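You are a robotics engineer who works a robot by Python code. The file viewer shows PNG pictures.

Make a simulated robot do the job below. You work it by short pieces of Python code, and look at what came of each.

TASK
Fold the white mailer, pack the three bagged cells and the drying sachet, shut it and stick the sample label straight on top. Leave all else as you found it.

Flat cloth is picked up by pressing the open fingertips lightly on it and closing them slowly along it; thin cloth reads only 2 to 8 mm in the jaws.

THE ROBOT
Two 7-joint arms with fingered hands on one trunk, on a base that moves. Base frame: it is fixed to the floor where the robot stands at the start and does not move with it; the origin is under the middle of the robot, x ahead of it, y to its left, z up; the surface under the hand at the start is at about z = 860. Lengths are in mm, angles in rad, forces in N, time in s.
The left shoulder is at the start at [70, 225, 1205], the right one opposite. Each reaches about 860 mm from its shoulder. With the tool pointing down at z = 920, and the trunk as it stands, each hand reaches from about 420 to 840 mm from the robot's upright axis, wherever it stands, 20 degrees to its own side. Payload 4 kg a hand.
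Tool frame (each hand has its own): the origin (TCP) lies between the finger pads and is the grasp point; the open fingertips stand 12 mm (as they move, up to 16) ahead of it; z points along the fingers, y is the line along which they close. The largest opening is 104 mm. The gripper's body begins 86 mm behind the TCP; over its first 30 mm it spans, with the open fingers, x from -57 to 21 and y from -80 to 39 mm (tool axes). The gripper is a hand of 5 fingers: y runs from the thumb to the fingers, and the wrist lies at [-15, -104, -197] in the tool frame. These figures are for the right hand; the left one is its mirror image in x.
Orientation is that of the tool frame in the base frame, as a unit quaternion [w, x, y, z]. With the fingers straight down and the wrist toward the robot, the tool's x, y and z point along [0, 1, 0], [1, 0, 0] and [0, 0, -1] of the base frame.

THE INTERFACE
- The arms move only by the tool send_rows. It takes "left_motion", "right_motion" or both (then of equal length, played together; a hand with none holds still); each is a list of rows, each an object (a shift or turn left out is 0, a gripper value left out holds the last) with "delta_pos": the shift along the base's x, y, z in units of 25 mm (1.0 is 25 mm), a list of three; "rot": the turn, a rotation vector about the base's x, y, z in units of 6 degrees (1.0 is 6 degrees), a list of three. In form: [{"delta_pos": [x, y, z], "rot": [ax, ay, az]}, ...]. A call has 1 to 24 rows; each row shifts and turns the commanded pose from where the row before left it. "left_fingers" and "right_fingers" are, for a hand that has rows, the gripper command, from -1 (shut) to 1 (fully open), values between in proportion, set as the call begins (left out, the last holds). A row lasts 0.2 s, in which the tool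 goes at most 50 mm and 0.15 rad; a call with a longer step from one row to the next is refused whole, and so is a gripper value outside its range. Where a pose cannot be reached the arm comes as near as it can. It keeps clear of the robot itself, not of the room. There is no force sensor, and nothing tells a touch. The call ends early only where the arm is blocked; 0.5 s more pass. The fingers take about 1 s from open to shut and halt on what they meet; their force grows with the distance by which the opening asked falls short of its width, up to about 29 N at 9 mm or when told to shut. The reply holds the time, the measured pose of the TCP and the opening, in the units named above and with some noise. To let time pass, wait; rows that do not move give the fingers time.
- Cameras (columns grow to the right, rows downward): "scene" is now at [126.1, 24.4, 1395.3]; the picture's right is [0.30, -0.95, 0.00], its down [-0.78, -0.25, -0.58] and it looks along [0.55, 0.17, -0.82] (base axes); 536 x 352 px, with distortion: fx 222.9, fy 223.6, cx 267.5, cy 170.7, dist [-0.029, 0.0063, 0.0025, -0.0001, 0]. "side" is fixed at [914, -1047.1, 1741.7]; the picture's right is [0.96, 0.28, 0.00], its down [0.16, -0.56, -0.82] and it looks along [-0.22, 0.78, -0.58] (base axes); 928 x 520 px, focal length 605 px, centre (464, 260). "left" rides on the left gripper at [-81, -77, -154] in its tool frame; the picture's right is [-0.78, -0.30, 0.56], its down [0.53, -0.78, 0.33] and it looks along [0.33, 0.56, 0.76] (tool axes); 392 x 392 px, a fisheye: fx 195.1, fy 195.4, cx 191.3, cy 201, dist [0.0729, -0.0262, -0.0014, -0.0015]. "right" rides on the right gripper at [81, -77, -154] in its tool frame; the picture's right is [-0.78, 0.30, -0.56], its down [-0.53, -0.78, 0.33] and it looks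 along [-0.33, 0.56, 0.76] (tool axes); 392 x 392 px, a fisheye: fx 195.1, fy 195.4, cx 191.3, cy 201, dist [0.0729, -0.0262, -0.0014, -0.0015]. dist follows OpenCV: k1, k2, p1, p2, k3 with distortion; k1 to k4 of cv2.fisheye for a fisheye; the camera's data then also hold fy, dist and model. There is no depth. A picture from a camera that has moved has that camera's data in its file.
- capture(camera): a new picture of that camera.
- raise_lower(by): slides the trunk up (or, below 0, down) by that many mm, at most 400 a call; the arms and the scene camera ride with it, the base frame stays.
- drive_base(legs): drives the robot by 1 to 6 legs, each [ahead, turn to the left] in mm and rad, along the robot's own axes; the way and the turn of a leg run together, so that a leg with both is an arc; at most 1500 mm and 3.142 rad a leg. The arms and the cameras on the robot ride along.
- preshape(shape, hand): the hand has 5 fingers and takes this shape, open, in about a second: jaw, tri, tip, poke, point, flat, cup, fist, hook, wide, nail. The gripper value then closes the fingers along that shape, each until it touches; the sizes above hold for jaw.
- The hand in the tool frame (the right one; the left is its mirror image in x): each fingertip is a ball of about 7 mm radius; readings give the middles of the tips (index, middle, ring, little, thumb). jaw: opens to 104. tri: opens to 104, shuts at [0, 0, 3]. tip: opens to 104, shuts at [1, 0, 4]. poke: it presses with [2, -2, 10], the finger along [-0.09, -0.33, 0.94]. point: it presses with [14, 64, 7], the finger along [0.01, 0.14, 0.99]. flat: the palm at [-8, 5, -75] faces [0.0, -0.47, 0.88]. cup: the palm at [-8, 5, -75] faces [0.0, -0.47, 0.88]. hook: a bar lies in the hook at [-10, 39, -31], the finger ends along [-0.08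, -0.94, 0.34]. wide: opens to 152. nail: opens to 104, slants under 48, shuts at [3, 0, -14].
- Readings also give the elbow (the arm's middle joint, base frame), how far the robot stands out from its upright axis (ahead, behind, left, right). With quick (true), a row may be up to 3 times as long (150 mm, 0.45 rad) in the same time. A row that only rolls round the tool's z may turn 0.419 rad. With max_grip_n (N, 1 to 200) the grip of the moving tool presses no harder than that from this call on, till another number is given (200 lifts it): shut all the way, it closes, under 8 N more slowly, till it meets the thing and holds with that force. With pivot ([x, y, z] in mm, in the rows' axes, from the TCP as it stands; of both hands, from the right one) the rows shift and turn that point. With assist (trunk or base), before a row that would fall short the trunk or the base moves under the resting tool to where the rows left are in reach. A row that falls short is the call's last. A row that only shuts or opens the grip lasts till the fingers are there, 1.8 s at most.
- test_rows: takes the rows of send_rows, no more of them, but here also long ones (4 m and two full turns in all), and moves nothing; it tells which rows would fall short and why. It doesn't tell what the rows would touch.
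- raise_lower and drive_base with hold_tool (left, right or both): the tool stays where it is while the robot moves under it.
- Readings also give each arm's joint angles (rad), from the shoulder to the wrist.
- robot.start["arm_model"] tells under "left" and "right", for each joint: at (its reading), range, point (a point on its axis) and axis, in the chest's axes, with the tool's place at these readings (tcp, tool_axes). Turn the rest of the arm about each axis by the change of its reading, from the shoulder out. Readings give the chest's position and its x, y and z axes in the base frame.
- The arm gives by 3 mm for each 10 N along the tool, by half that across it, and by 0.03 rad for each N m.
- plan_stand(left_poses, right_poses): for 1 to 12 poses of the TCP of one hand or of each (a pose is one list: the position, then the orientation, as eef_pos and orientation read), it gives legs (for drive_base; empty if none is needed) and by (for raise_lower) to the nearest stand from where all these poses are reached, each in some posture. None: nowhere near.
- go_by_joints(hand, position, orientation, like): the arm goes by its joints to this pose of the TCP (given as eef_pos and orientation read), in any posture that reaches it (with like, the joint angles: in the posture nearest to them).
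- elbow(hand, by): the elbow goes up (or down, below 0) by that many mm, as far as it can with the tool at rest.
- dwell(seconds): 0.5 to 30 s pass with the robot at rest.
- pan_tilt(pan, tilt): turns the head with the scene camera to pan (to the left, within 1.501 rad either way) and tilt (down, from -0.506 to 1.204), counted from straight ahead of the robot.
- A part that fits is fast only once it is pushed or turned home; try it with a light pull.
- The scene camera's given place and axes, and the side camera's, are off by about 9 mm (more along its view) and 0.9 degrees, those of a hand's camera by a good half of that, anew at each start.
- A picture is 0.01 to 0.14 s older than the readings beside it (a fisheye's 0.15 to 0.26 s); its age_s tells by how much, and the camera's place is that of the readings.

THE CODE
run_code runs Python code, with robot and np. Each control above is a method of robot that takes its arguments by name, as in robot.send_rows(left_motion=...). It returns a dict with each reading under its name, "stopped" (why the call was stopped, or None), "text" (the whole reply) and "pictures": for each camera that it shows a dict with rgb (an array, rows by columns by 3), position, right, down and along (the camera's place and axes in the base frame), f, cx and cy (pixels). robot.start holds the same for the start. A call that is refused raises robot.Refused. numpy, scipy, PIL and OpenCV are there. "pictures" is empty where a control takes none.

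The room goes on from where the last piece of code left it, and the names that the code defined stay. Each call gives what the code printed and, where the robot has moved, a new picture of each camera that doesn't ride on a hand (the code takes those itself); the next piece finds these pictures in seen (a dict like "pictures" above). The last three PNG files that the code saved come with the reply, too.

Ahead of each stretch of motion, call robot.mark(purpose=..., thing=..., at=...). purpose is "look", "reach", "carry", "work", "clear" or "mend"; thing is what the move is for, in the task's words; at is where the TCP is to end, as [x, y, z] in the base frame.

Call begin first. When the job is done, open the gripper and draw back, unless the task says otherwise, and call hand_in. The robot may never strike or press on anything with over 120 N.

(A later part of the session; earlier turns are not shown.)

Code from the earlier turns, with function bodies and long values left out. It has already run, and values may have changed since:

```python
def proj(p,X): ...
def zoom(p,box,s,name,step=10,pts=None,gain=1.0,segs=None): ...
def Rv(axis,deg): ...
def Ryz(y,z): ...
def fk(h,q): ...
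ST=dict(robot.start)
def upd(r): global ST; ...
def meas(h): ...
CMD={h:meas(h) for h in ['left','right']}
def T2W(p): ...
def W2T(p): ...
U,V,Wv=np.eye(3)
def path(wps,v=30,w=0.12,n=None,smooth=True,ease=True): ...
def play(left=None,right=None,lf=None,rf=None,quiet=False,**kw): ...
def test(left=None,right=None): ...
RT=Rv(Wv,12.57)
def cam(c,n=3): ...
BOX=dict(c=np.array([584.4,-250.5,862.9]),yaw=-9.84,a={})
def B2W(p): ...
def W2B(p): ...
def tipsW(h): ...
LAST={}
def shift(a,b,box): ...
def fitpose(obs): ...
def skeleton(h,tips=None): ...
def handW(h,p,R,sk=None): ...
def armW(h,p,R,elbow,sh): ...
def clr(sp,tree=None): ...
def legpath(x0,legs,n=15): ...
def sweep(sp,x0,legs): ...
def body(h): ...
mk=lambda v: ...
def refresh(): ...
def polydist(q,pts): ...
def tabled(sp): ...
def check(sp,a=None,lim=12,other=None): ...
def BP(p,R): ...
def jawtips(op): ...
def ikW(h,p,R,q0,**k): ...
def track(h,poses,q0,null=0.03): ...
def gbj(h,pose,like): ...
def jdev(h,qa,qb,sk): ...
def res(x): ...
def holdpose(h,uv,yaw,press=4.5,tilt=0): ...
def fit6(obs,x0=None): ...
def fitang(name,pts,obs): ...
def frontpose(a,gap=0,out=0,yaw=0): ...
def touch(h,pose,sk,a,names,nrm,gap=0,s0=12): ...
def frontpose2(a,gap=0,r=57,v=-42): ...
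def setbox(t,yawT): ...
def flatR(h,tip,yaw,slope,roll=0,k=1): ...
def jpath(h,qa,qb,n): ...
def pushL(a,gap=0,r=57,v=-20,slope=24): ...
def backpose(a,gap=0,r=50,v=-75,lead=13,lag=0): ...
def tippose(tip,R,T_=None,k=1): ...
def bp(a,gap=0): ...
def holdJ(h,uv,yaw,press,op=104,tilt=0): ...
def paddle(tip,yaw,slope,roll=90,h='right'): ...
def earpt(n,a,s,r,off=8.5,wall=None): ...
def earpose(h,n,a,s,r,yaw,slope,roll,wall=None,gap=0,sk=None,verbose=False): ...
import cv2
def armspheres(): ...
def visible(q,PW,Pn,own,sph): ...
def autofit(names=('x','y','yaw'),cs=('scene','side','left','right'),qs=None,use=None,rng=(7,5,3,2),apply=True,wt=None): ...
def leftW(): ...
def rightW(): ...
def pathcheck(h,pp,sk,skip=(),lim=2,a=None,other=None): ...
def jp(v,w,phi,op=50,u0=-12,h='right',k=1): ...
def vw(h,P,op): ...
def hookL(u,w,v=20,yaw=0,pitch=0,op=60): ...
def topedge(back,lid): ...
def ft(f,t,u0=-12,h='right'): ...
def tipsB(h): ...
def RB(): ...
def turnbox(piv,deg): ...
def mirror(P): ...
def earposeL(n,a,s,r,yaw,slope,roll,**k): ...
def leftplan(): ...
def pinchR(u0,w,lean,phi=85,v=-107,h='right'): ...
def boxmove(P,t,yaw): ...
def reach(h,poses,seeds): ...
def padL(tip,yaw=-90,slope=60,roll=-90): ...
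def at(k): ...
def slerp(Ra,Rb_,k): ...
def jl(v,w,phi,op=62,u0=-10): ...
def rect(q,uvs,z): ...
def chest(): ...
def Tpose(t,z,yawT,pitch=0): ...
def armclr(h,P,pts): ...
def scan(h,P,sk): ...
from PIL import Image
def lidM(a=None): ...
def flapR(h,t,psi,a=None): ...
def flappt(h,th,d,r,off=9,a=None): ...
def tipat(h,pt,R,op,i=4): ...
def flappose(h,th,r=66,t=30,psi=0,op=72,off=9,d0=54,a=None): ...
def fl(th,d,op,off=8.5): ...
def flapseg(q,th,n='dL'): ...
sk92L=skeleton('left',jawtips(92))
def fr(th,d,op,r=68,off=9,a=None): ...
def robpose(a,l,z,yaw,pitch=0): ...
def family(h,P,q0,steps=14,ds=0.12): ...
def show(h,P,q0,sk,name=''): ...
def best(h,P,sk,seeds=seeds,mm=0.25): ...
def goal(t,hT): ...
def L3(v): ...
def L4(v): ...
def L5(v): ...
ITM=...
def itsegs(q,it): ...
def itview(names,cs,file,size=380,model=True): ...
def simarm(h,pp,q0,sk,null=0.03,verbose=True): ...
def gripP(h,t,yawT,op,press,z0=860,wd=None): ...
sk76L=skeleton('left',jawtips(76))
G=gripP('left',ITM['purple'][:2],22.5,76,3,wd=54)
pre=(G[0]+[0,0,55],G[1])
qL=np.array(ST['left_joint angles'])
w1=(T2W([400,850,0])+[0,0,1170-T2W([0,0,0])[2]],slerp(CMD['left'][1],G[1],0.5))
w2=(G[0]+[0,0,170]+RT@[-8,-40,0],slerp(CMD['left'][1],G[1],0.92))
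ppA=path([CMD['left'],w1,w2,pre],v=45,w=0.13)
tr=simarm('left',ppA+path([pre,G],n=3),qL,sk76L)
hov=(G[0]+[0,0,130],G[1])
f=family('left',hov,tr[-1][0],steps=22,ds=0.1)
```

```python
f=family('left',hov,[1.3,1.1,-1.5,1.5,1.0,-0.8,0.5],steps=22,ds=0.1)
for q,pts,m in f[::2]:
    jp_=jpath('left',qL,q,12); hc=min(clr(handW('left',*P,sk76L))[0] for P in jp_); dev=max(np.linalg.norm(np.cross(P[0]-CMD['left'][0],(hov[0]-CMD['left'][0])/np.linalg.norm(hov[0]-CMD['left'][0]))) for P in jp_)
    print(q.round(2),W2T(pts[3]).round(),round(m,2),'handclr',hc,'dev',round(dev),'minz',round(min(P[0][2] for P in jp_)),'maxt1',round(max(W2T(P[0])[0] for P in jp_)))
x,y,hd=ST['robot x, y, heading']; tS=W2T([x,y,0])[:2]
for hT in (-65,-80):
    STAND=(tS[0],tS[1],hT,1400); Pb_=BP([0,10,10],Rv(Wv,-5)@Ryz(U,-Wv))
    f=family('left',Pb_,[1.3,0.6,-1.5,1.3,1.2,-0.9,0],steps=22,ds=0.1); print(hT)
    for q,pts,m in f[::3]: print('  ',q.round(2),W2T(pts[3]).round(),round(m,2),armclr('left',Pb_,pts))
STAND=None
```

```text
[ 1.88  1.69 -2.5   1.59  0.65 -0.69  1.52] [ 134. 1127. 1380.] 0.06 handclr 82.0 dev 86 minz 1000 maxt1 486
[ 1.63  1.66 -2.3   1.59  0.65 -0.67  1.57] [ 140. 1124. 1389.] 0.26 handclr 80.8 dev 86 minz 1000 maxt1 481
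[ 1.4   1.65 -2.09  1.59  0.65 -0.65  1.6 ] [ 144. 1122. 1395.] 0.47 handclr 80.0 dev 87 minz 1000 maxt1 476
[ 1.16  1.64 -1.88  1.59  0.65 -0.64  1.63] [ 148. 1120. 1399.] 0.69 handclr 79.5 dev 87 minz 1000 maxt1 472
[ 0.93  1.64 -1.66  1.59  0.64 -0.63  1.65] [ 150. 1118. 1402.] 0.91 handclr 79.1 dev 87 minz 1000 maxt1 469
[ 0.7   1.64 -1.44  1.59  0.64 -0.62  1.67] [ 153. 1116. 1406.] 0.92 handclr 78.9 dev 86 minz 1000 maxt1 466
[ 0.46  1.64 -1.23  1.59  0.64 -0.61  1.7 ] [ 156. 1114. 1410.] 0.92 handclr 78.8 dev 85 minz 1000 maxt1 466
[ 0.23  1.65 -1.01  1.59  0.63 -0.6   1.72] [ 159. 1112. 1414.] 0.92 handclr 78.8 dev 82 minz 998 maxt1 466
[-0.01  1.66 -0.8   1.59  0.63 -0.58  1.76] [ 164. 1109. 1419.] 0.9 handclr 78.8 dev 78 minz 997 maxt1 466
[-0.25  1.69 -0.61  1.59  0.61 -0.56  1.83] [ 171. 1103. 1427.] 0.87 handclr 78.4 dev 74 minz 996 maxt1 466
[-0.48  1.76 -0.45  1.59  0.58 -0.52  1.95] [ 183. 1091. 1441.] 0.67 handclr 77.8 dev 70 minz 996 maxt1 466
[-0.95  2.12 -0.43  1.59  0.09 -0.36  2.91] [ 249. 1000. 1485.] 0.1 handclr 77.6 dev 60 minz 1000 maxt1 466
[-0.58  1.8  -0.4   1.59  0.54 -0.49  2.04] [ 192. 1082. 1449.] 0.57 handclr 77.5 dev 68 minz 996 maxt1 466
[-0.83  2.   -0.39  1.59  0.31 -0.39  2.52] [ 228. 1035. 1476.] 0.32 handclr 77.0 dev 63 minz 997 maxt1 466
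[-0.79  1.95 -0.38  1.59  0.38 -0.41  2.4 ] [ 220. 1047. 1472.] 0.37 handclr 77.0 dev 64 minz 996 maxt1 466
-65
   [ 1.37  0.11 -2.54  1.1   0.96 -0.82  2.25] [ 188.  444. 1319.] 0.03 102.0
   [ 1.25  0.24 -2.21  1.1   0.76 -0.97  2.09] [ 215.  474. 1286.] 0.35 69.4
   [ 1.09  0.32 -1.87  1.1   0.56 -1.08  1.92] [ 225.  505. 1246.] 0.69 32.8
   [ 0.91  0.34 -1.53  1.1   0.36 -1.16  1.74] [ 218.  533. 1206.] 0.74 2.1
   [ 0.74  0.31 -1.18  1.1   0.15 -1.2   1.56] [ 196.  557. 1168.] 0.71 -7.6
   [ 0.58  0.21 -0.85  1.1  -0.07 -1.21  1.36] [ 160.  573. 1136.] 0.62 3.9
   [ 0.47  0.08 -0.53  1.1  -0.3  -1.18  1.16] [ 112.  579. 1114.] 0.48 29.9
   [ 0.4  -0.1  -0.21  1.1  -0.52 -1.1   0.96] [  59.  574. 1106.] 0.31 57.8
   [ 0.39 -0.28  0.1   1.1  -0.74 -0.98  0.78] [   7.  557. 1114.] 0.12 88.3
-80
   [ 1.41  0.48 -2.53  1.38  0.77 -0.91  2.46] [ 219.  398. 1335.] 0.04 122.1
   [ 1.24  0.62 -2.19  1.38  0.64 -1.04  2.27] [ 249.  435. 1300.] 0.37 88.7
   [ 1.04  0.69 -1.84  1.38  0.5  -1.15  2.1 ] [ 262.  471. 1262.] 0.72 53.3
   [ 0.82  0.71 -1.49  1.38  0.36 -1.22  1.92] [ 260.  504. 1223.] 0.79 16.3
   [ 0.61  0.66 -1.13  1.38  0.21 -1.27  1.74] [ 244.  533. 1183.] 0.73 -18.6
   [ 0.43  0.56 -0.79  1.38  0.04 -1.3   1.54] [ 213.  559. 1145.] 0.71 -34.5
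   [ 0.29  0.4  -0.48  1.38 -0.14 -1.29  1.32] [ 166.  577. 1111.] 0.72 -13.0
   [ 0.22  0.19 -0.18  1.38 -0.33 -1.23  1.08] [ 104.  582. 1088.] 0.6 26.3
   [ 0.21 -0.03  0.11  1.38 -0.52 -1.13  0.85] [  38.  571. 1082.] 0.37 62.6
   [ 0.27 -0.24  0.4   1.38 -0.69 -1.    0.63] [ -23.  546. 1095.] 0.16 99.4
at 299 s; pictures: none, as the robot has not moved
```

```python
for st_ in ((tS[0],tS[1],-80,1400),(tS[0],tS[1],-95,1400),(tS[0],tS[1]-170,-90,1400)):
    STAND=st_; Pb_=BP([5,-25,10],Rv(Wv,3)@Ryz(U,-Wv))
    f=family('left',Pb_,[1.3,0.6,-1.5,1.3,1.2,-0.9,0],steps=22,ds=0.1); print(st_)
    for q,pts,m in f[::3]: print('  ',q.round(2),W2T(pts[3]).round(),round(m,2),armclr('left',Pb_,pts))
STAND=None
```

```text
(np.float64(-204.31850325065554), np.float64(690.5174068981984), -80, 1400)
   [ 1.39  0.35 -2.54  1.2   1.02 -0.91  2.42] [ 182.  377. 1328.] 0.03 152.8
   [ 1.29  0.45 -2.28  1.2   0.86 -1.03  2.31] [ 208.  400. 1303.] 0.29 124.2
   [ 1.12  0.54 -1.93  1.2   0.67 -1.16  2.17] [ 226.  431. 1266.] 0.63 84.2
   [ 0.93  0.57 -1.58  1.2   0.48 -1.26  2.01] [ 229.  461. 1228.] 0.75 42.9
   [ 0.74  0.54 -1.23  1.2   0.29 -1.32  1.84] [ 217.  489. 1189.] 0.68 2.5
   [ 0.57  0.46 -0.89  1.2   0.08 -1.36  1.66] [ 191.  512. 1153.] 0.65 -15.3
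   [ 0.44  0.33 -0.56  1.2  -0.15 -1.35  1.47] [ 150.  529. 1122.] 0.66 6.3
   [ 0.37  0.15 -0.25  1.2  -0.38 -1.3   1.27] [  98.  535. 1102.] 0.56 42.1
   [ 0.35 -0.04  0.05  1.2  -0.61 -1.2   1.08] [  40.  530. 1097.] 0.36 80.4
   [ 0.39 -0.23  0.35  1.2  -0.83 -1.06  0.9 ] [ -15.  512. 1108.] 0.17 120.9
(np.float64(-204.31850325065554), np.float64(690.5174068981984), -95, 1400)
   [ 1.4   0.73 -2.53  1.44  0.84 -0.96  2.6 ] [ 202.  336. 1342.] 0.04 174.6
   [ 1.22  0.86 -2.18  1.44  0.71 -1.1   2.44] [ 232.  370. 1311.] 0.38 141.4
   [ 1.    0.92 -1.82  1.44  0.59 -1.2   2.3 ] [ 248.  402. 1279.] 0.71 107.6
   [ 0.76  0.93 -1.46  1.44  0.47 -1.27  2.16] [ 252.  432. 1247.] 0.73 72.0
   [ 0.53  0.89 -1.09  1.44  0.34 -1.34  2.01] [ 247.  461. 1213.] 0.67 32.6
   [ 0.33  0.78 -0.74  1.44  0.19 -1.38  1.83] [ 228.  490. 1175.] 0.62 -11.5
   [ 0.19  0.62 -0.42  1.44 -0.   -1.4   1.62] [ 193.  516. 1136.] 0.61 -23.9
   [ 0.12  0.42 -0.13  1.44 -0.21 -1.38  1.39] [ 139.  533. 1102.] 0.63 5.5
   [ 0.13  0.19  0.15  1.44 -0.42 -1.3   1.16] [  74.  536. 1082.] 0.59 51.6
   [ 0.19 -0.03  0.42  1.44 -0.61 -1.18  0.94] [   5.  522. 1079.] 0.37 98.0
   [ 0.31 -0.22  0.71  1.44 -0.78 -1.03  0.73] [ -56.  493. 1096.] 0.18 143.3
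(np.float64(-204.31850325065554), np.float64(520.5174068981984), -90, 1400)
   [ 1.31  0.89 -2.54  1.89  0.46 -1.23  2.88] [ 269.  245. 1329.] 0.03 209.7
   [ 1.13  1.01 -2.26  1.89  0.39 -1.3   2.72] [ 291.  284. 1308.] 0.28 186.8
   [ 0.87  1.08 -1.91  1.89  0.32 -1.36  2.56] [ 303.  324. 1284.] 0.44 159.4
   [ 0.59  1.1  -1.56  1.89  0.25 -1.4   2.43] [ 306.  359. 1262.] 0.58 131.6
   [ 0.3   1.08 -1.21  1.89  0.18 -1.43  2.29] [ 303.  392. 1238.] 0.58 100.5
   [ 0.04  1.   -0.86  1.89  0.1  -1.45  2.13] [ 290.  429. 1210.] 0.56 61.3
   [-0.17  0.85 -0.54  1.89 -0.02 -1.46  1.92] [ 261.  471. 1175.] 0.55 6.0
   [-0.29  0.63 -0.26  1.89 -0.16 -1.44  1.66] [ 210.  510. 1136.] 0.57 -40.7
   [-0.34  0.36 -0.03  1.89 -0.3  -1.37  1.38] [ 137.  533. 1102.] 0.63 7.7
   [-0.31  0.09  0.19  1.89 -0.43 -1.27  1.1 ] [  52.  533. 1082.] 0.49 67.0
   [-0.23 -0.18  0.41  1.89 -0.52 -1.13  0.82] [ -30.  508. 1078.] 0.22 121.5
at 299 s; pictures: none, as the robot has not moved
```

```python
def cellgrip(n,yawT,shift=14,op=76,press=3):
    t1,t2,a,L,W_,H=ITM[n]; right=np.array([np.sin(np.radians(yawT)),-np.cos(np.radians(yawT))])
    return gripP('left',np.array([t1,t2])+right*shift,yawT,op,press,wd=W_)
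def turned(P,da,c=None):
    x,y,hd=ST['robot x, y, heading']; c=np.array([x,y,0]); Rz=Rv(Wv,da); return (P[0]-c)@Rz.T+c,Rz@P[1]
G=cellgrip('purple',22.5,shift=10); hov=(G[0]+[0,0,110],G[1]); hT0=np.degrees(ST['robot x, y, heading'][2])-12.57
sk54L=skeleton('left',jawtips(54))
Rg=Rv(Wv,-(22.5+12.57))@G[1]
place=(B2W([5,-22,11]),Rv(Wv,BOX['yaw'])@Rg); overb=(B2W([-12,-22,150]),place[1])
for like in ([0.93,1.64,-1.66,1.59,0.64,-0.63,1.65],[1.3,1.64,-2.0,1.59,0.64,-0.63,1.6],[0.4,1.64,-1.2,1.59,0.64,-0.61,1.7]):
    STAND=None
    q=ikW('left',*hov,like,it=30,null=0)[0]; print('hover',q.round(2))
    carry=Tpose((440,880),1185,10); carry=(carry[0],Rv(Wv,-5)@G[1])
    tr=simarm('left',path([hov,G],v=25),q,sk76L)
    tr=simarm('left',path([G,(G[0]+[0,0,120],G[1]),carry],v=40),tr[-1][0],sk54L)
    STAND=(tS[0],tS[1],-80,1400); c2=turned(carry,-80-hT0); print(W2T(c2[0]).round(),W2B(c2[0]).round())
    tr=simarm('left',path([c2,(B2W([-50,10,300]),place[1]),overb,place],v=35),tr[-1][0],sk54L)
STAND=None
```

```text
hover [ 0.92  1.58 -1.68  1.55  0.6  -0.62  1.71]
rows 6 err 0.0 margin 0.86 armclr 117.5 @ 5 handclr 143.8 @ 1 end q [ 0.69  1.31 -1.68  1.23  0.36 -0.48  2.04] elbow [ 197. 1068. 1322.]
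rows 11 err 0.0 margin 0.45 armclr 123.3 @ 0 handclr 143.6 @ 1 end q [ 1.07  1.63 -1.16  2.06  0.9  -1.35  1.43] elbow [ 155. 1115. 1410.]
[ 374.  349. 1185.] [ 90. 215. 323.]
rows 18 err 0.0 margin 0.06 armclr 30.0 @ 17 handclr 152.7 @ 1 end q [ 0.87  0.59 -1.49  1.24  0.4  -1.26  1.95] elbow [ 233.  474. 1218.]
hover [ 1.28  1.58 -2.04  1.55  0.6  -0.63  1.71]
rows 6 err 0.0 margin 0.52 armclr 117.7 @ 5 handclr 143.8 @ 1 end q [ 0.89  1.3  -1.96  1.23  0.33 -0.46  2.16] elbow [ 208. 1059. 1330.]
rows 11 err 0.0 margin 0.45 armclr 123.8 @ 0 handclr 143.6 @ 1 end q [ 1.3   1.62 -1.38  2.06  0.89 -1.36  1.42] elbow [ 155. 1115. 1406.]
[ 374.  349. 1185.] [ 90. 215. 323.]
rows 18 err 0.0 margin 0.13 armclr 44.0 @ 17 handclr 152.7 @ 1 end q [ 0.94  0.59 -1.62  1.24  0.47 -1.23  2.01] elbow [ 235.  464. 1232.]
hover [ 0.41  1.58 -1.18  1.55  0.6  -0.62  1.72]
rows 6 err 0.0 margin 0.99 armclr 116.4 @ 5 handclr 143.8 @ 1 end q [ 0.34  1.3  -1.2   1.23  0.4  -0.51  1.85] elbow [ 178. 1079. 1305.]
rows 11 err 0.0 margin 0.45 armclr 121.9 @ 0 handclr 143.6 @ 1 end q [ 0.59  1.65 -0.71  2.06  0.91 -1.32  1.46] elbow [ 156. 1114. 1423.]
[ 374.  349. 1185.] [ 90. 215. 323.]
rows 18 err 5.4 margin 0.03 armclr 22.9 @ 17 handclr 152.7 @ 1 end q [ 0.84  0.59 -1.43  1.24  0.37 -1.27  1.92] elbow [ 231.  479. 1212.]
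at 299 s; pictures: none, as the robot has not moved
```

```python
HB=-82
STAND=(tS[0],tS[1],HB,1400)
Cpost=(B2W([-75,5,305]),Rv(RB()@V,-24)@place[1]); print(W2T(Cpost[0]).round())
f=family('left',Cpost,[1.3,0.6,-1.5,1.6,1.2,-1.2,1.5],steps=22,ds=0.1)
down=path([Cpost,(B2W([-30,-14,170]),Rv(RB()@V,-7)@place[1]),(B2W([0,-22,70]),place[1]),place],v=35)
for q,pts,m in f[::3]:
    print(q.round(2),W2T(pts[3]).round(),round(m,2),armclr('left',Cpost,pts),end=' | '); simarm('left',down,q,sk54L,null=0.05)
pathcheck('left',down,sk76L,lim=10,skip=('base','TABLE'))
STAND=None
```

```text
[ 133.  234. 1167.]
[ 2.04  0.41 -2.48  2.13  1.03 -1.71  2.69] [ 186.  391. 1525.] 0.09 270.4 | rows 10 err 0.1 margin 0.13 armclr 88.2 @ 9 handclr 212.1 @ 9 end q [ 1.13  0.61 -1.96  1.27  0.63 -1.15  2.19] elbow [ 235.  428. 1273.]
[ 1.84  0.59 -2.23  2.13  0.87 -1.92  2.54] [ 234.  402. 1465.] 0.09 253.6 | rows 10 err 0.0 margin 0.13 armclr 79.2 @ 9 handclr 212.1 @ 9 end q [ 1.09  0.62 -1.88  1.27  0.6  -1.17  2.16] elbow [ 237.  435. 1265.]
pathcheck 10 [(8, ['back:mid 6.4', 'lid:mid 9.1']), (9, ['back:mid 4.8'])]
at 299 s; pictures: none, as the robot has not moved
```

```python
like=ikW('left',*hov,[1.0,1.6,-1.75,1.55,0.6,-0.62,1.71],it=30,null=0)[0]
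jp_=jpath('left',qL,like,14); print([W2T(P[0]).round().tolist() for P in jp_[::2]], min(clr(handW('left',*P,sk92L))[0] for P in jp_))
robot.mark(purpose='reach',thing='bagged cell',at=[float(x) for x in G[0]])
gbj('left',hov,like); print(ST['chest position'])
itview(['purple','yellow','blue'],('left','scene'),'a.png',size=500); zoom(LAST['left'],(0,0,392,392),2.5,'b.png',step=20);
```

```text
[[323.0, 657.0, 1177.0], [351.0, 668.0, 1138.0], [382.0, 697.0, 1097.0], [414.0, 745.0, 1059.0], [443.0, 812.0, 1027.0], [464.0, 895.0, 1002.0], [472.0, 989.0, 986.0]] 74.1
stopped None t 302.1
left T [ 471.8 1038.3  980.2] err [ 2.  -1.1 -0.1] rot [-0.1  0.1  0.1] gap 92.2 elbowT [ 163. 1112. 1391.] q [ 0.54  1.58 -1.31  1.56  0.59 -0.62  1.73]
[-38.2, 83.4, 1402.9]
at 302 s; pictures: scene, side, a.png, b.png
```

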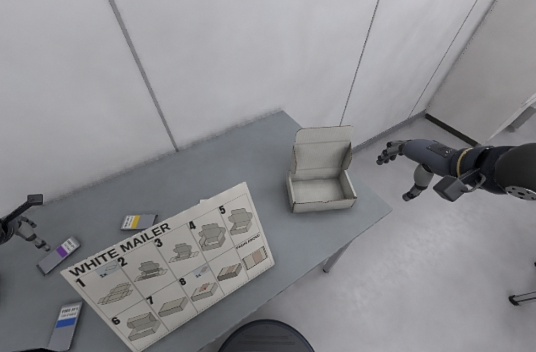

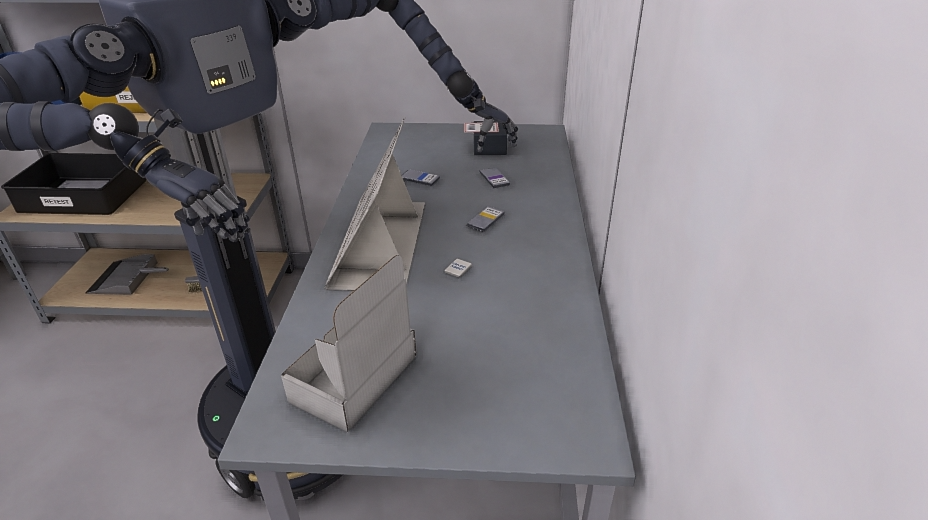

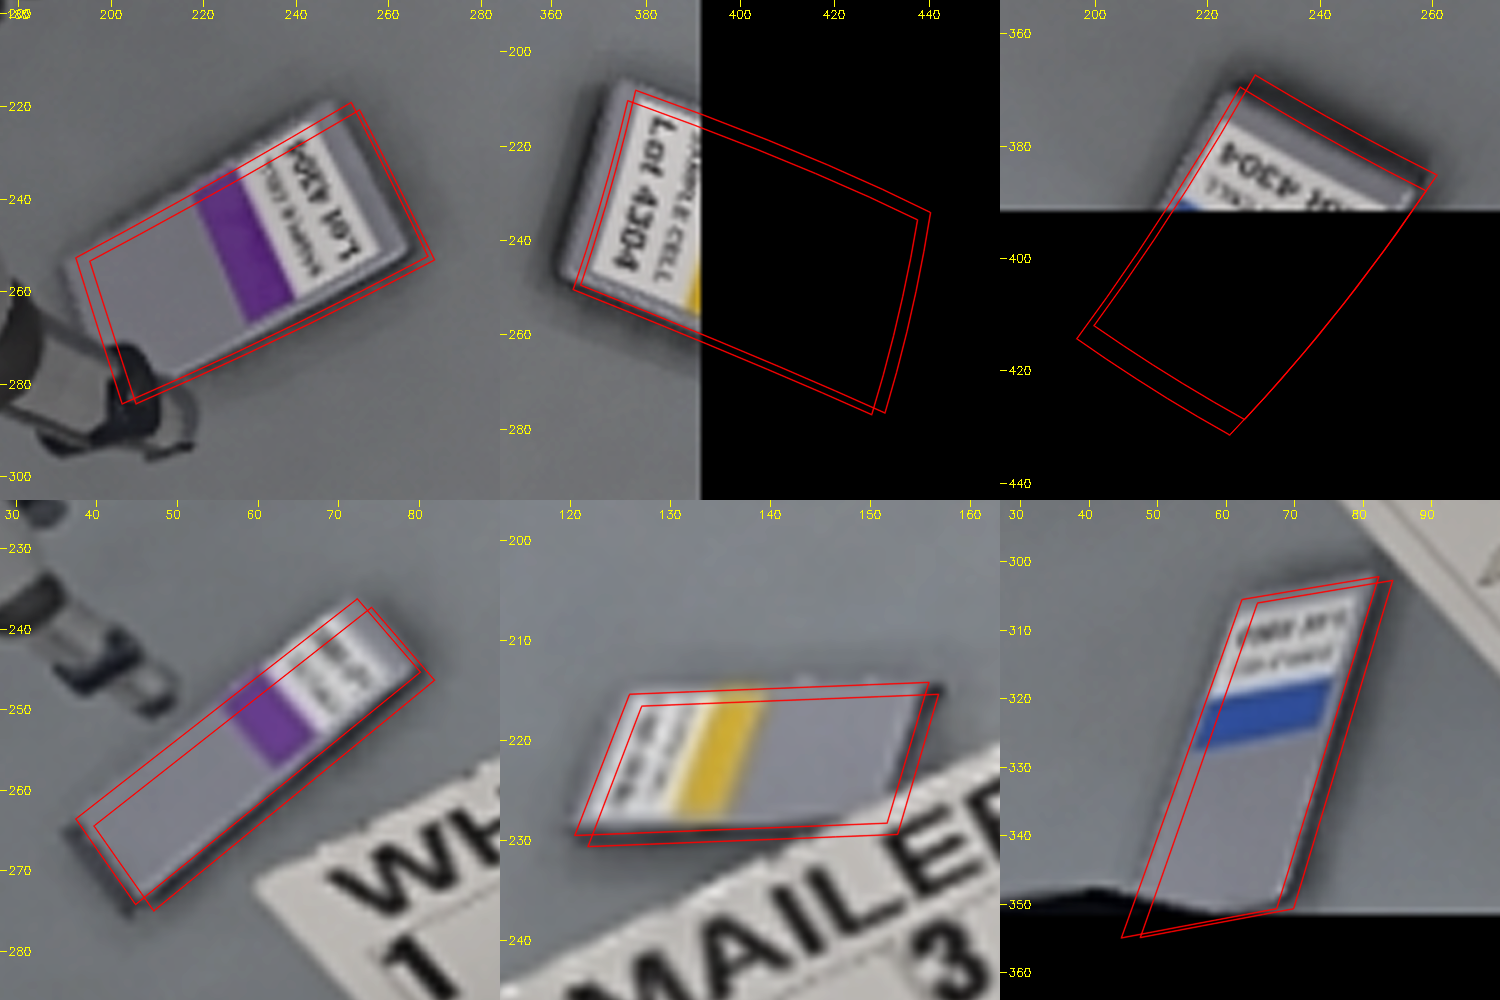

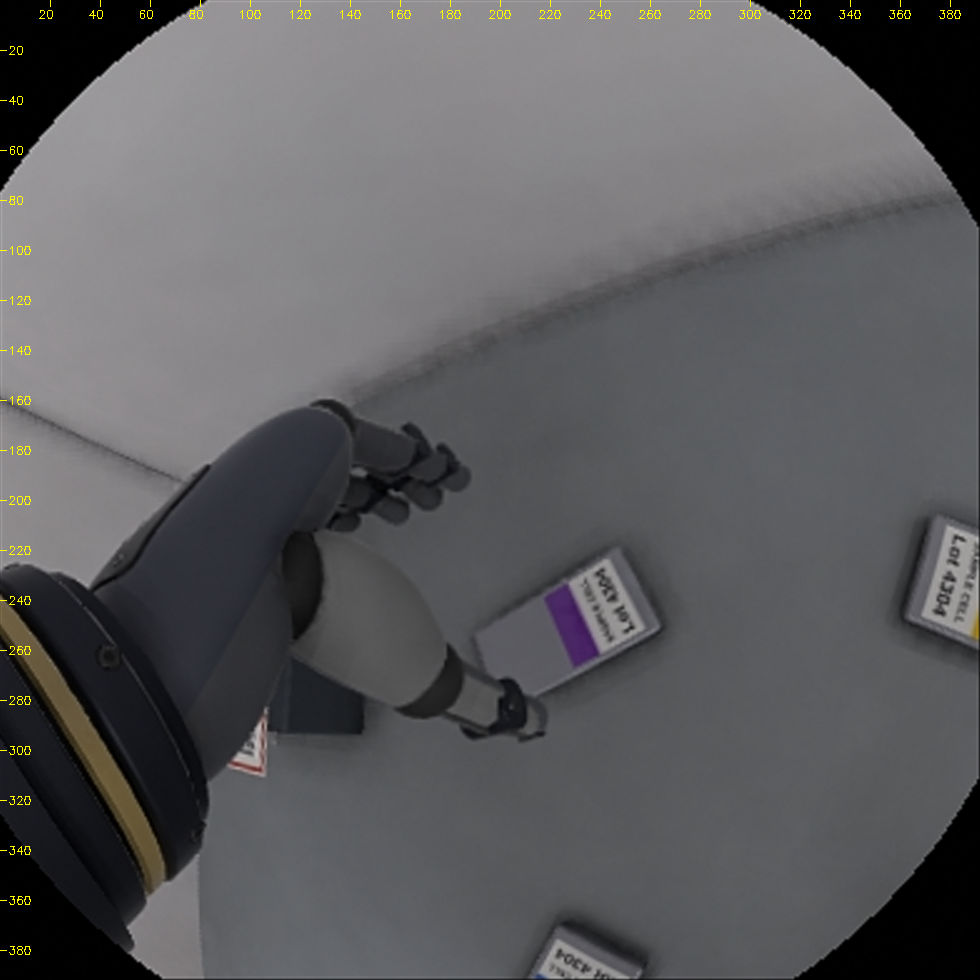

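```python
ITM['purple'][0]+=1.5; ITM['purple'][1]+=3
G=cellgrip('purple',22.5,shift=10,op=78,press=3)
pp=path([CMD['left'],(G[0]+[0,0,40],G[1]),(G[0]+[0,0,8],G[1])],v=30)+path([(G[0]+[0,0,8],G[1]),G],n=2)
play(left=pp,lf=2*78/104-1)
p,R=meas('left'); print((np.array(ST['left_fingertips'])@R.T+p)[:,2].round(1))
itview(['purple'],('left','side'),'a.png',size=700)
```

```text
["left joints allow a turn about the tool's z of: [1.396, -1.571]"]
t 303.8 rows 7
left T [ 471.7 1042.9  871.4] err [0.4 0.6 1.2] rot [0. 0. 0.] gap 75.8 elbowT [ 186. 1078. 1311.] q [ 0.43  1.31 -1.33  1.23  0.39 -0.5   1.9 ]
[868.1 868.1 872.4 886.2 867.9]
at 304 s; pictures: scene, side, a.png
```

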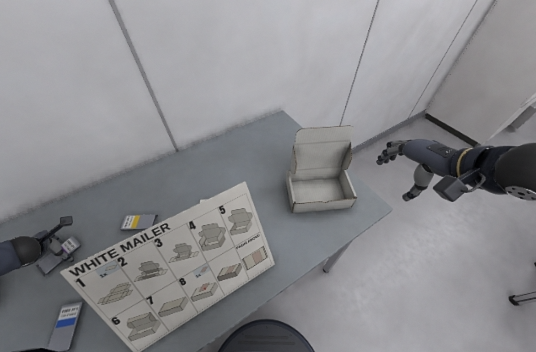

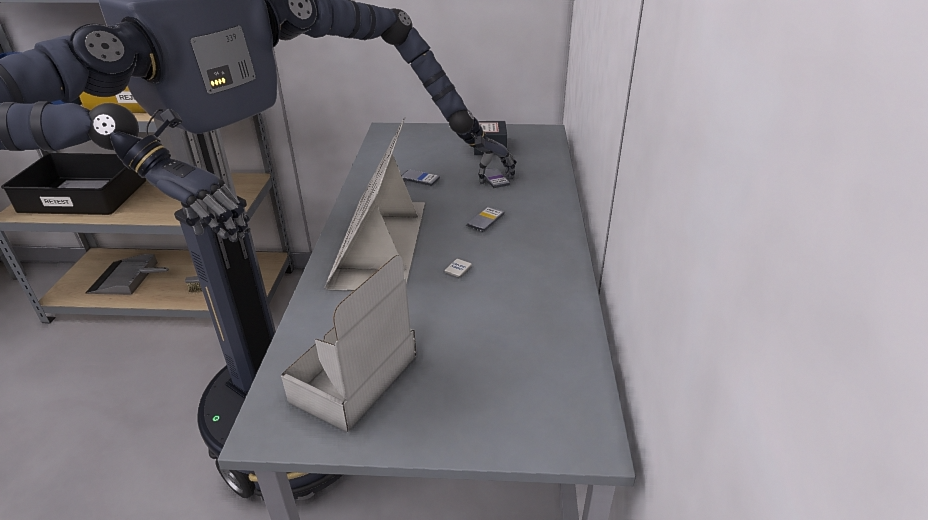

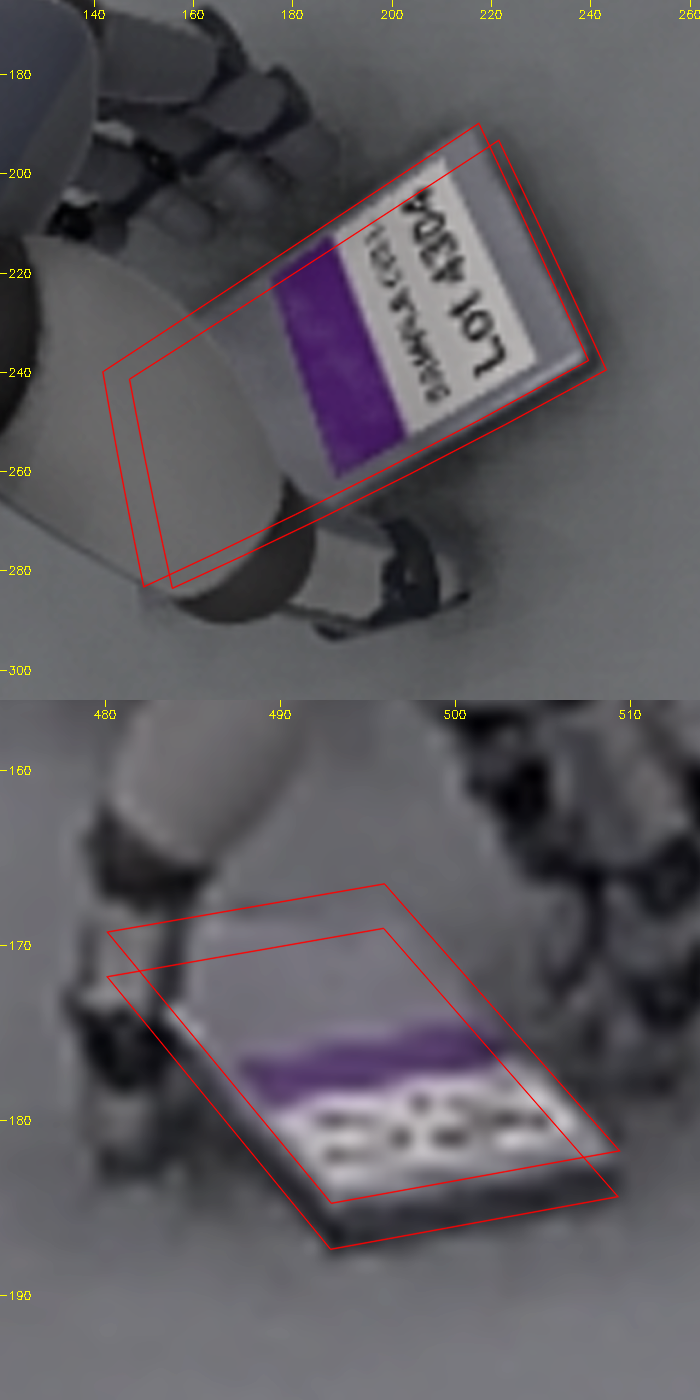

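```python
play(left=[(G[0]+[0,0,0.8],G[1])]*4,lf=-1,max_grip_n=12)
print(np.array(ST['left_fingertips']))
if 45<ST['left_finger_gap']<62:
    robot.mark(purpose='carry',thing='bagged cell',at=[float(x) for x in place[0]])
    play(left=path([CMD['left'],(G[0]+[0,0,12],G[1])],n=2,ease=False)+path([(G[0]+[0,0,12],G[1]),(G[0]+[0,0,100],G[1])],v=32,ease=False))
itview(['purple'],('left','side'),'a.png',size=500,model=False); q=LAST['left']; zoom(q,(80,120,300,340),4,'b.png',step=20,gain=1.4);
```

```text
["left joints allow a turn about the tool's z of: [1.396, -1.571]"]
t 305.1 rows 4
left T [ 471.6 1042.9  871.9] err [0.3 0.5 0.9] rot [ 0.1 -0.1  0. ] gap 52.5 elbowT [ 184. 1077. 1312.] q [ 0.44  1.31 -1.33  1.23  0.39 -0.5   1.9 ]
[[ -5.9  32.2   3.9]
 [ 10.5  30.6   4. ]
 [ 26.4  29.4  -0.1]
 [ 42.1  29.5 -11.4]
 [ -0.4 -37.4   3.1]]
["left joints allow a turn about the tool's z of: [0.524, -2.269]"]
t 306.6 rows 5
left T [ 470.5 1042.4  972. ] err [-0.7  0.   1.8] rot [ 0.2 -0.1  0. ] gap 48.6 elbowT [ 164. 1110. 1386.] q [ 0.49  1.56 -1.28  1.53  0.57 -0.61  1.75]
at 307 s; pictures: scene, side, a.png, b.png
```

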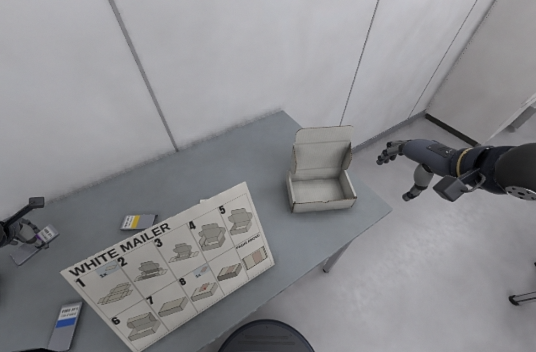

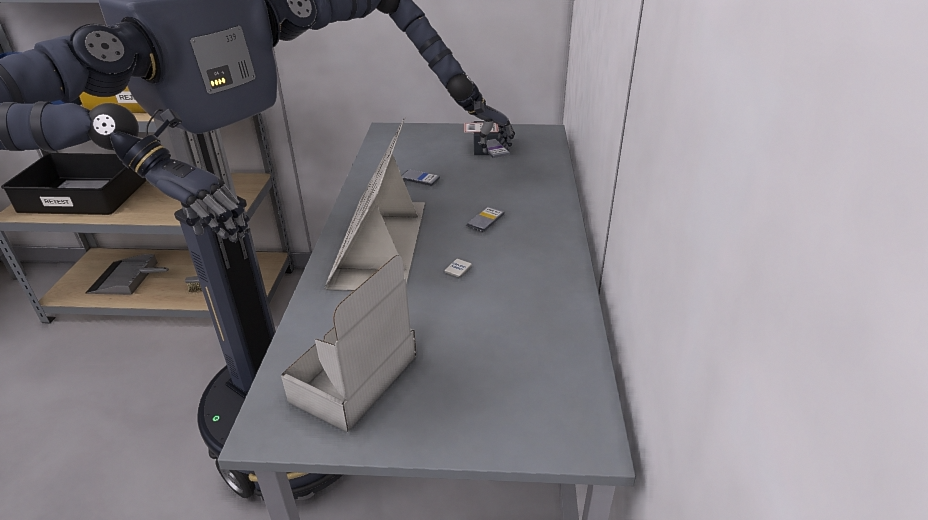

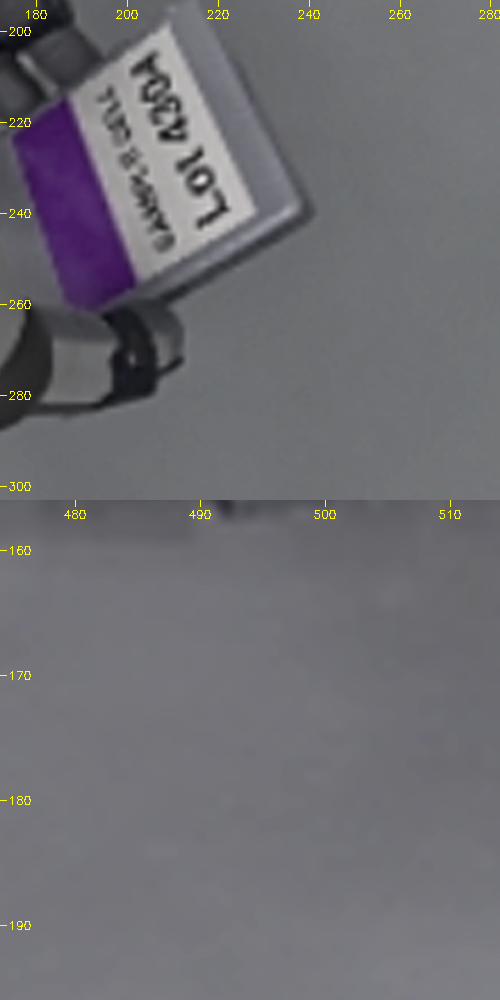

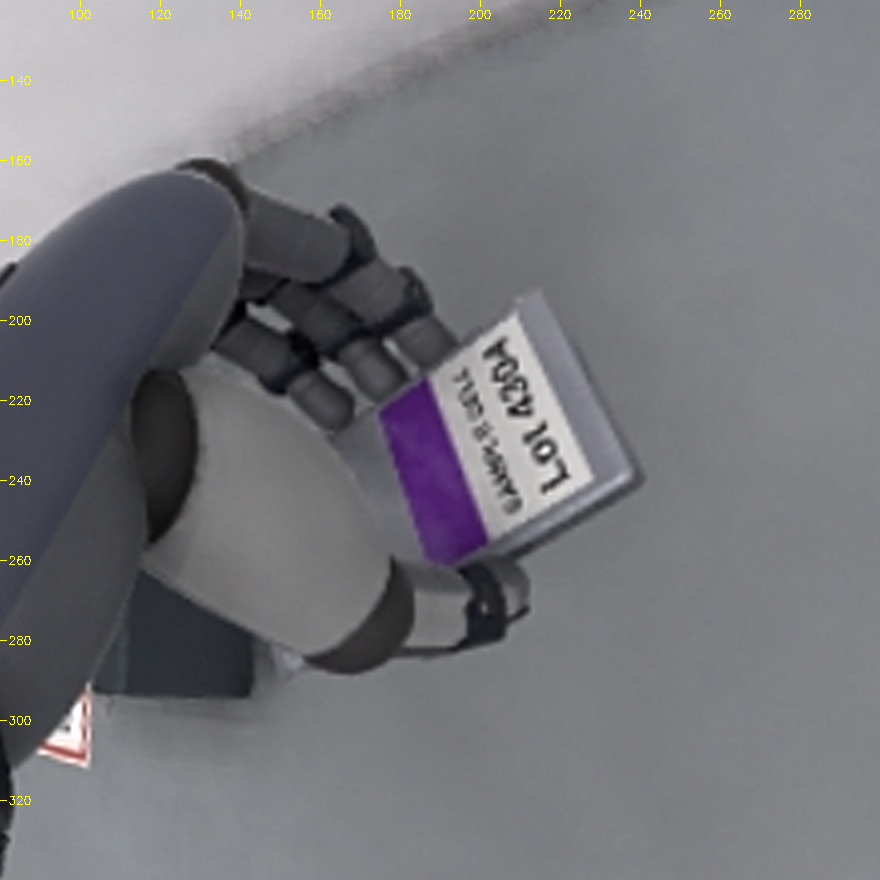

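```python
def standT():
    x,y,hd=ST['robot x, y, heading']; return W2T([x,y,0])[:2],np.degrees(hd)-12.57
def drive(legs):
    r=upd(robot.drive_base(legs=[[float(a),float(b)] for a,b in legs]))
    for h in ('left','right'): CMD[h]=meas(h)
    print('drive',r['stopped'],standT(),'t',ST['time']); return not r['stopped']
def tocarry(Cpost,sk,go=True,seed=[1.85,0.6,-2.2,2.05,0.87,-1.8,2.5]):
    global STAND
    tS,hT=standT(); STAND=(tS[0],tS[1],HB,ST['chest position'][2]); f=family('left',Cpost,seed,steps=22,ds=0.1); STAND=None
    qC,pts,m=max(f,key=lambda o:min(o[2],0.3)-0.1*abs(o[0][2]+2.15)); Cpre=turned(Cpost,hT-HB)
    q0=np.array(ST['left_joint angles']); jp_=jpath('left',q0,qC,16); ch,Rb=chest(); ac=[]
    for k,P in zip(np.linspace(0,1,17)[1:],jp_): ac.append(armclr('left',P,fk('left',q0+(qC-q0)*k)[2]@Rb.T+ch))
    hc=[clr(handW('left',*P,sk))[0] for P in jp_]
    sp=np.vstack([handW('left',*Cpre,sk),armW('left',*Cpre,(fk('left',qC)[2]@Rb.T+ch)[3],ch+Rb@[70,225,0])])
    print('qC',qC.round(2),round(m,2),'Cpre',W2T(Cpre[0]).round(),'path',[W2T(P[0]).round().astype(int).tolist() for P in jp_[1::3]],'hand',min(hc),'arm',min(ac),'turn',sweep(sp,np.array(ST['robot x, y, heading']),[[0,np.radians(HB-hT)]]),'tilt',round(max(np.degrees(np.arccos(-P[1][2,2])) for P in jp_)))
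    return Cpre,qC,min(min(hc),min(ac))
place=(B2W([-3,-18,11]),Rv(Wv,BOX['yaw'])@Rg)
Cpost=(B2W([-75,5,285]),Rv(RB()@V,-30)@place[1])
Cpre,qC,c_=tocarry(Cpost,sk54L)
```

```text
qC [ 1.9   0.38 -2.46  2.09  0.94 -1.85  2.76] 0.1 Cpre [ 362.  645. 1147.] path [[440, 943, 931], [396, 799, 918], [354, 695, 947], [331, 643, 1000], [339, 635, 1077]] hand 26.7 arm 30.7 turn (54.7, 4, array([-204.,  691.]), -53) tilt 31
at 307 s; pictures: none, as the robot has not moved
```

```python
qL=np.array(ST['left_joint angles']); tS,hT=standT(); chz=ST['chest position'][2]
def tripsim(Cpost,vias,q0,place,null=0.04,verbose=True,HB=HB):
    global STAND
    tS,hT=standT(); Cpre=turned(Cpost,hT-HB)
    p1=path([CMD['left']]+[(v,slerp(CMD['left'][1],Cpre[1],k)) for v,k in vias]+[Cpre],v=42,w=0.13)
    tr=simarm('left',p1,q0,sk54L,null,verbose)
    STAND=(tS[0],tS[1],HB,chz)
    ov=(place[0]+RB()@[-22,4,140],Rv(RB()@V,-5)@Rv(Wv,-6)@place[1])
    p2=path([Cpost,ov],v=35,w=0.13); p3=path([ov,(place[0]+RB()@[-4,0,60],place[1]),place],v=30)
    tr=simarm('left',p2,tr[-1][0],sk54L,null,verbose); tr=simarm('left',p3,tr[-1][0],sk54L,null,verbose); STAND=None
    return Cpre,p1,ov
def TW(t1,t2,z): p=T2W([t1,t2,0]); p[2]=z; return p
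for yw,pt,pos in ((-70,15,[-70,30,280]),(-50,20,[-70,30,280]),(-70,15,[-70,-30,270]),(-40,25,[-70,-20,250])):
    Cpost=(B2W(pos),Tpose((0,0),0,yw,pt)[1]); print(yw,pt,pos)
    tripsim(Cpost,[(TW(455,930,1075),0.3)],qL,place)
```

```text
-70 15 [-70, 30, 280]
rows 12 err 0.0 margin 0.17 armclr 132.9 @ 11 handclr 96.7 @ 11 end q [ 0.72  1.25 -1.02  2.35  0.32 -1.3   1.38] elbow [ 213. 1049. 1318.]
rows 7 err 0.0 margin 0.19 armclr 36.6 @ 6 handclr 173.7 @ 0 end q [ 0.7   0.76 -1.06  1.78  0.23 -1.67  1.7 ] elbow [ 265.  515. 1217.]
rows 6 err 0.0 margin 0.37 armclr -11.8 @ 5 handclr 206.6 @ 5 end q [ 0.61  0.59 -1.07  1.3   0.18 -1.34  1.78] elbow [ 219.  507. 1176.]
-50 20 [-70, 30, 280]
rows 12 err 0.0 margin 0.18 armclr 102.1 @ 11 handclr 89.7 @ 11 end q [ 0.76  1.03 -1.11  2.33  0.12 -1.76  1.6 ] elbow [ 234.  996. 1275.]
rows 6 err 0.0 margin 0.22 armclr 40.3 @ 5 handclr 188.2 @ 0 end q [ 0.72  0.77 -1.08  1.78  0.24 -1.66  1.72] elbow [ 267.  513. 1221.]
rows 6 err 0.0 margin 0.37 armclr -9.8 @ 5 handclr 206.6 @ 5 end q [ 0.62  0.6  -1.1   1.3   0.19 -1.34  1.8 ] elbow [ 221.  505. 1178.]
-70 15 [-70, -30, 270]
rows 13 err 0.0 margin 0.3 armclr 108.8 @ 12 handclr 111.9 @ 12 end q [ 0.8   1.03 -1.05  2.18  0.3  -1.36  1.31] elbow [ 238.  994. 1281.]
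rows 7 err 0.0 margin 0.34 armclr 35.9 @ 6 handclr 204.0 @ 1 end q [ 0.7   0.76 -1.05  1.78  0.22 -1.67  1.7 ] elbow [ 264.  515. 1217.]
rows 6 err 0.0 margin 0.37 armclr -12.1 @ 5 handclr 206.6 @ 5 end q [ 0.61  0.59 -1.07  1.3   0.18 -1.34  1.78] elbow [ 219.  508. 1175.]
-40 25 [-70, -20, 250]
rows 13 err 0.0 margin 0.08 armclr 54.1 @ 12 handclr 62.1 @ 12 end q [ 0.79  0.76 -1.2   2.09 -0.08 -1.93  1.67] elbow [ 243.  918. 1231.]
rows 5 err 0.0 margin 0.1 armclr 35.5 @ 4 handclr 219.7 @ 4 end q [ 0.69  0.76 -1.05  1.78  0.22 -1.67  1.69] elbow [ 264.  516. 1216.]
rows 6 err 0.0 margin 0.37 armclr -12.3 @ 5 handclr 206.6 @ 5 end q [ 0.6   0.59 -1.06  1.3   0.17 -1.34  1.78] elbow [ 219.  508. 1175.]
at 307 s; pictures: none, as the robot has not moved
```

```python
Cpost=(B2W([-70,-15,278]),Tpose((0,0),0,-70,15)[1])
Cpre,p1,ov=tripsim(Cpost,[(TW(455,930,1075),0.3)],qL,place)
qC=track('left',p1,qL,0.04)[-1][0]
STAND=(tS[0],tS[1],HB,chz)
f=family('left',Cpost,qC,steps=22,ds=0.1)
p2=path([Cpost,ov,(place[0]+RB()@[-4,0,60],place[1]),place],v=33,w=0.13)
for q,pts,m in f[::2]:
    if q[2]<-0.9:
        print(q.round(2),W2T(pts[3]).round(),round(m,2),end=' | '); simarm('left',p2,q,sk54L,null=0.05)
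STAND=None
```

```text
rows 13 err 0.0 margin 0.27 armclr 118.3 @ 12 handclr 110.5 @ 12 end q [ 0.79  1.08 -1.03  2.23  0.32 -1.36  1.32] elbow [ 233. 1008. 1290.]
rows 7 err 0.0 margin 0.3 armclr 36.2 @ 6 handclr 198.8 @ 1 end q [ 0.7   0.76 -1.05  1.78  0.22 -1.67  1.7 ] elbow [ 264.  515. 1217.]
rows 6 err 0.0 margin 0.37 armclr -12.0 @ 5 handclr 206.6 @ 5 end q [ 0.61  0.59 -1.07  1.3   0.18 -1.34  1.78] elbow [ 219.  508. 1175.]
[ 2.05  0.9  -2.54  2.24  0.39 -1.12  2.04] [ 304.  492. 1488.] 0.03 | rows 11 err 0.1 margin 0.14 armclr 72.0 @ 10 handclr 200.8 @ 0 end q [ 1.05  0.63 -1.84  1.3   0.56 -1.2   2.16] elbow [ 239.  442. 1260.]
[ 1.94  0.98 -2.39  2.24  0.39 -1.16  1.93] [ 318.  504. 1461.] 0.17 | rows 11 err 0.1 margin 0.26 armclr 67.9 @ 10 handclr 200.8 @ 0 end q [ 1.03  0.64 -1.8   1.3   0.54 -1.21  2.14] elbow [ 240.  445. 1256.]
[ 1.77  1.06 -2.18  2.24  0.39 -1.21  1.8 ] [ 329.  518. 1427.] 0.27 | rows 11 err 0.0 margin 0.29 armclr 60.9 @ 10 handclr 200.8 @ 0 end q [ 0.99  0.64 -1.74  1.3   0.51 -1.22  2.11] elbow [ 240.  451. 1250.]
[ 1.58  1.11 -1.95  2.24  0.38 -1.25  1.69] [ 335.  530. 1397.] 0.27 | rows 11 err 0.0 margin 0.29 armclr 51.7 @ 10 handclr 200.8 @ 0 end q [ 0.95  0.65 -1.66  1.3   0.48 -1.24  2.08] elbow [ 240.  458. 1241.]
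[ 1.38  1.13 -1.72  2.24  0.37 -1.28  1.6 ] [ 337.  539. 1370.] 0.27 | rows 11 err 0.0 margin 0.29 armclr 39.6 @ 10 handclr 200.8 @ 0 end q [ 0.89  0.65 -1.56  1.3   0.43 -1.27  2.03] elbow [ 239.  467. 1229.]
[ 1.18  1.13 -1.49  2.24  0.35 -1.31  1.51] [ 336.  548. 1344.] 0.27 | rows 11 err 0.0 margin 0.29 armclr 24.2 @ 10 handclr 200.8 @ 0 end q [ 0.81  0.64 -1.42  1.3   0.36 -1.29  1.96] elbow [ 237.  479. 1214.]
[ 0.98  1.12 -1.26  2.24  0.34 -1.34  1.42] [ 332.  556. 1318.] 0.27 | rows 11 err 0.0 margin 0.29 armclr 6.0 @ 10 handclr 200.8 @ 0 end q [ 0.71  0.63 -1.26  1.3   0.28 -1.32  1.88] elbow [ 230.  493. 1196.]
[ 0.78  1.08 -1.04  2.24  0.31 -1.38  1.32] [ 325.  565. 1289.] 0.27 | rows 11 err 0.0 margin 0.29 armclr -11.8 @ 10 handclr 200.8 @ 0 end q [ 0.61  0.59 -1.07  1.3   0.18 -1.34  1.78] elbow [ 219.  508. 1176.]
at 307 s; pictures: none, as the robot has not moved
```

```python
def relpose(st,a,l,z,yaw,pitch=0):
    c,s_=np.cos(np.radians(st[2])),np.sin(np.radians(st[2])); return Tpose((st[0]+a*c-l*s_,st[1]+a*s_+l*c),z,st[2]+yaw,pitch)
here=(tS[0],tS[1],hT)
for t2s,hb in ((560,-90),(500,-90),(450,-90),(450,-80),(400,-70)):
  for rel in ((390,350,1165,5,20),):
    st_=(tS[0],t2s,hb); Cpre=relpose(here,*rel); Cpost=relpose(st_,*rel); print(st_,'Cpre',W2T(Cpre[0]).round(),'Cpost B',W2B(Cpost[0]).round())
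    p1=path([CMD['left'],(TW(450,930,1075),slerp(CMD['left'][1],Cpre[1],0.3)),Cpre],v=42,w=0.13); tr=simarm('left',p1,qL,sk54L,0.04)
    STAND=(*st_,chz); ov=(place[0]+RB()@[-22,0,140],Rv(RB()@V,-5)@Rv(Wv,-10)@place[1])
    p2=path([Cpost,ov,(place[0]+RB()@[-4,0,60],place[1]),place],v=33,w=0.13); tr=simarm('left',p2,tr[-1][0],sk54L,0.04); STAND=None
```

```text
(np.float64(-204.31850325065554), 560, -90) Cpre [ 313.  771. 1165.] Cpost B [-35. -47. 304.]
rows 11 err 66.0 margin 0.03 armclr 126.9 @ 5 handclr 62.4 @ 10 end q [ 0.64  1.84 -1.21  2.48  0.01 -0.81  1.71] elbow [ 117. 1130. 1464.]
rows 13 err 89.7 margin 0.03 armclr 79.8 @ 12 handclr 195.8 @ 2 end q [ 0.38  1.04 -1.24  1.82  0.19 -1.41  2.22] elbow [ 295.  416. 1235.]
(np.float64(-204.31850325065554), 500, -90) Cpre [ 313.  771. 1165.] Cpost B [  -9. -101.  304.]
rows 11 err 66.0 margin 0.03 armclr 126.9 @ 5 handclr 62.4 @ 10 end q [ 0.64  1.84 -1.21  2.48  0.01 -0.81  1.71] elbow [ 117. 1130. 1464.]
rows 13 err 133.4 margin 0.03 armclr 114.4 @ 12 handclr 203.9 @ 4 end q [ 0.32  1.12 -1.34  1.95  0.11 -1.42  2.37] elbow [ 310.  375. 1253.]
(np.float64(-204.31850325065554), 450, -90) Cpre [ 313.  771. 1165.] Cpost B [  13. -145.  304.]
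rows 11 err 66.0 margin 0.03 armclr 126.9 @ 5 handclr 62.4 @ 10 end q [ 0.64  1.84 -1.21  2.48  0.01 -0.81  1.71] elbow [ 117. 1130. 1464.]
rows 13 err 184.8 margin 0.03 armclr 142.0 @ 12 handclr 206.6 @ 12 end q [ 0.27  1.18 -1.43  2.04  0.03 -1.44  2.5 ] elbow [ 318.  339. 1265.]
(np.float64(-204.31850325065554), 450, -80) Cpre [ 313.  771. 1165.] Cpost B [ 40. -58. 304.]
rows 11 err 66.0 margin 0.03 armclr 126.9 @ 5 handclr 62.4 @ 10 end q [ 0.64  1.84 -1.21  2.48  0.01 -0.81  1.71] elbow [ 117. 1130. 1464.]
rows 11 err 139.5 margin 0.03 armclr 83.1 @ 10 handclr 202.5 @ 2 end q [ 0.29  1.03 -1.3   1.98  0.01 -1.46  2.22] elbow [ 308.  410. 1225.]
(np.float64(-204.31850325065554), 400, -70) Cpre [ 313.  771. 1165.] Cpost B [ 73. -12. 304.]
rows 11 err 66.0 margin 0.03 armclr 126.9 @ 5 handclr 62.4 @ 10 end q [ 0.64  1.84 -1.21  2.48  0.01 -0.81  1.71] elbow [ 117. 1130. 1464.]
rows 11 err 152.1 margin 0.03 armclr 48.6 @ 10 handclr 198.5 @ 1 end q [ 0.26  0.95 -1.28  2.   -0.08 -1.46  2.08] elbow [ 293.  443. 1204.]
at 307 s; pictures: none, as the robot has not moved
```

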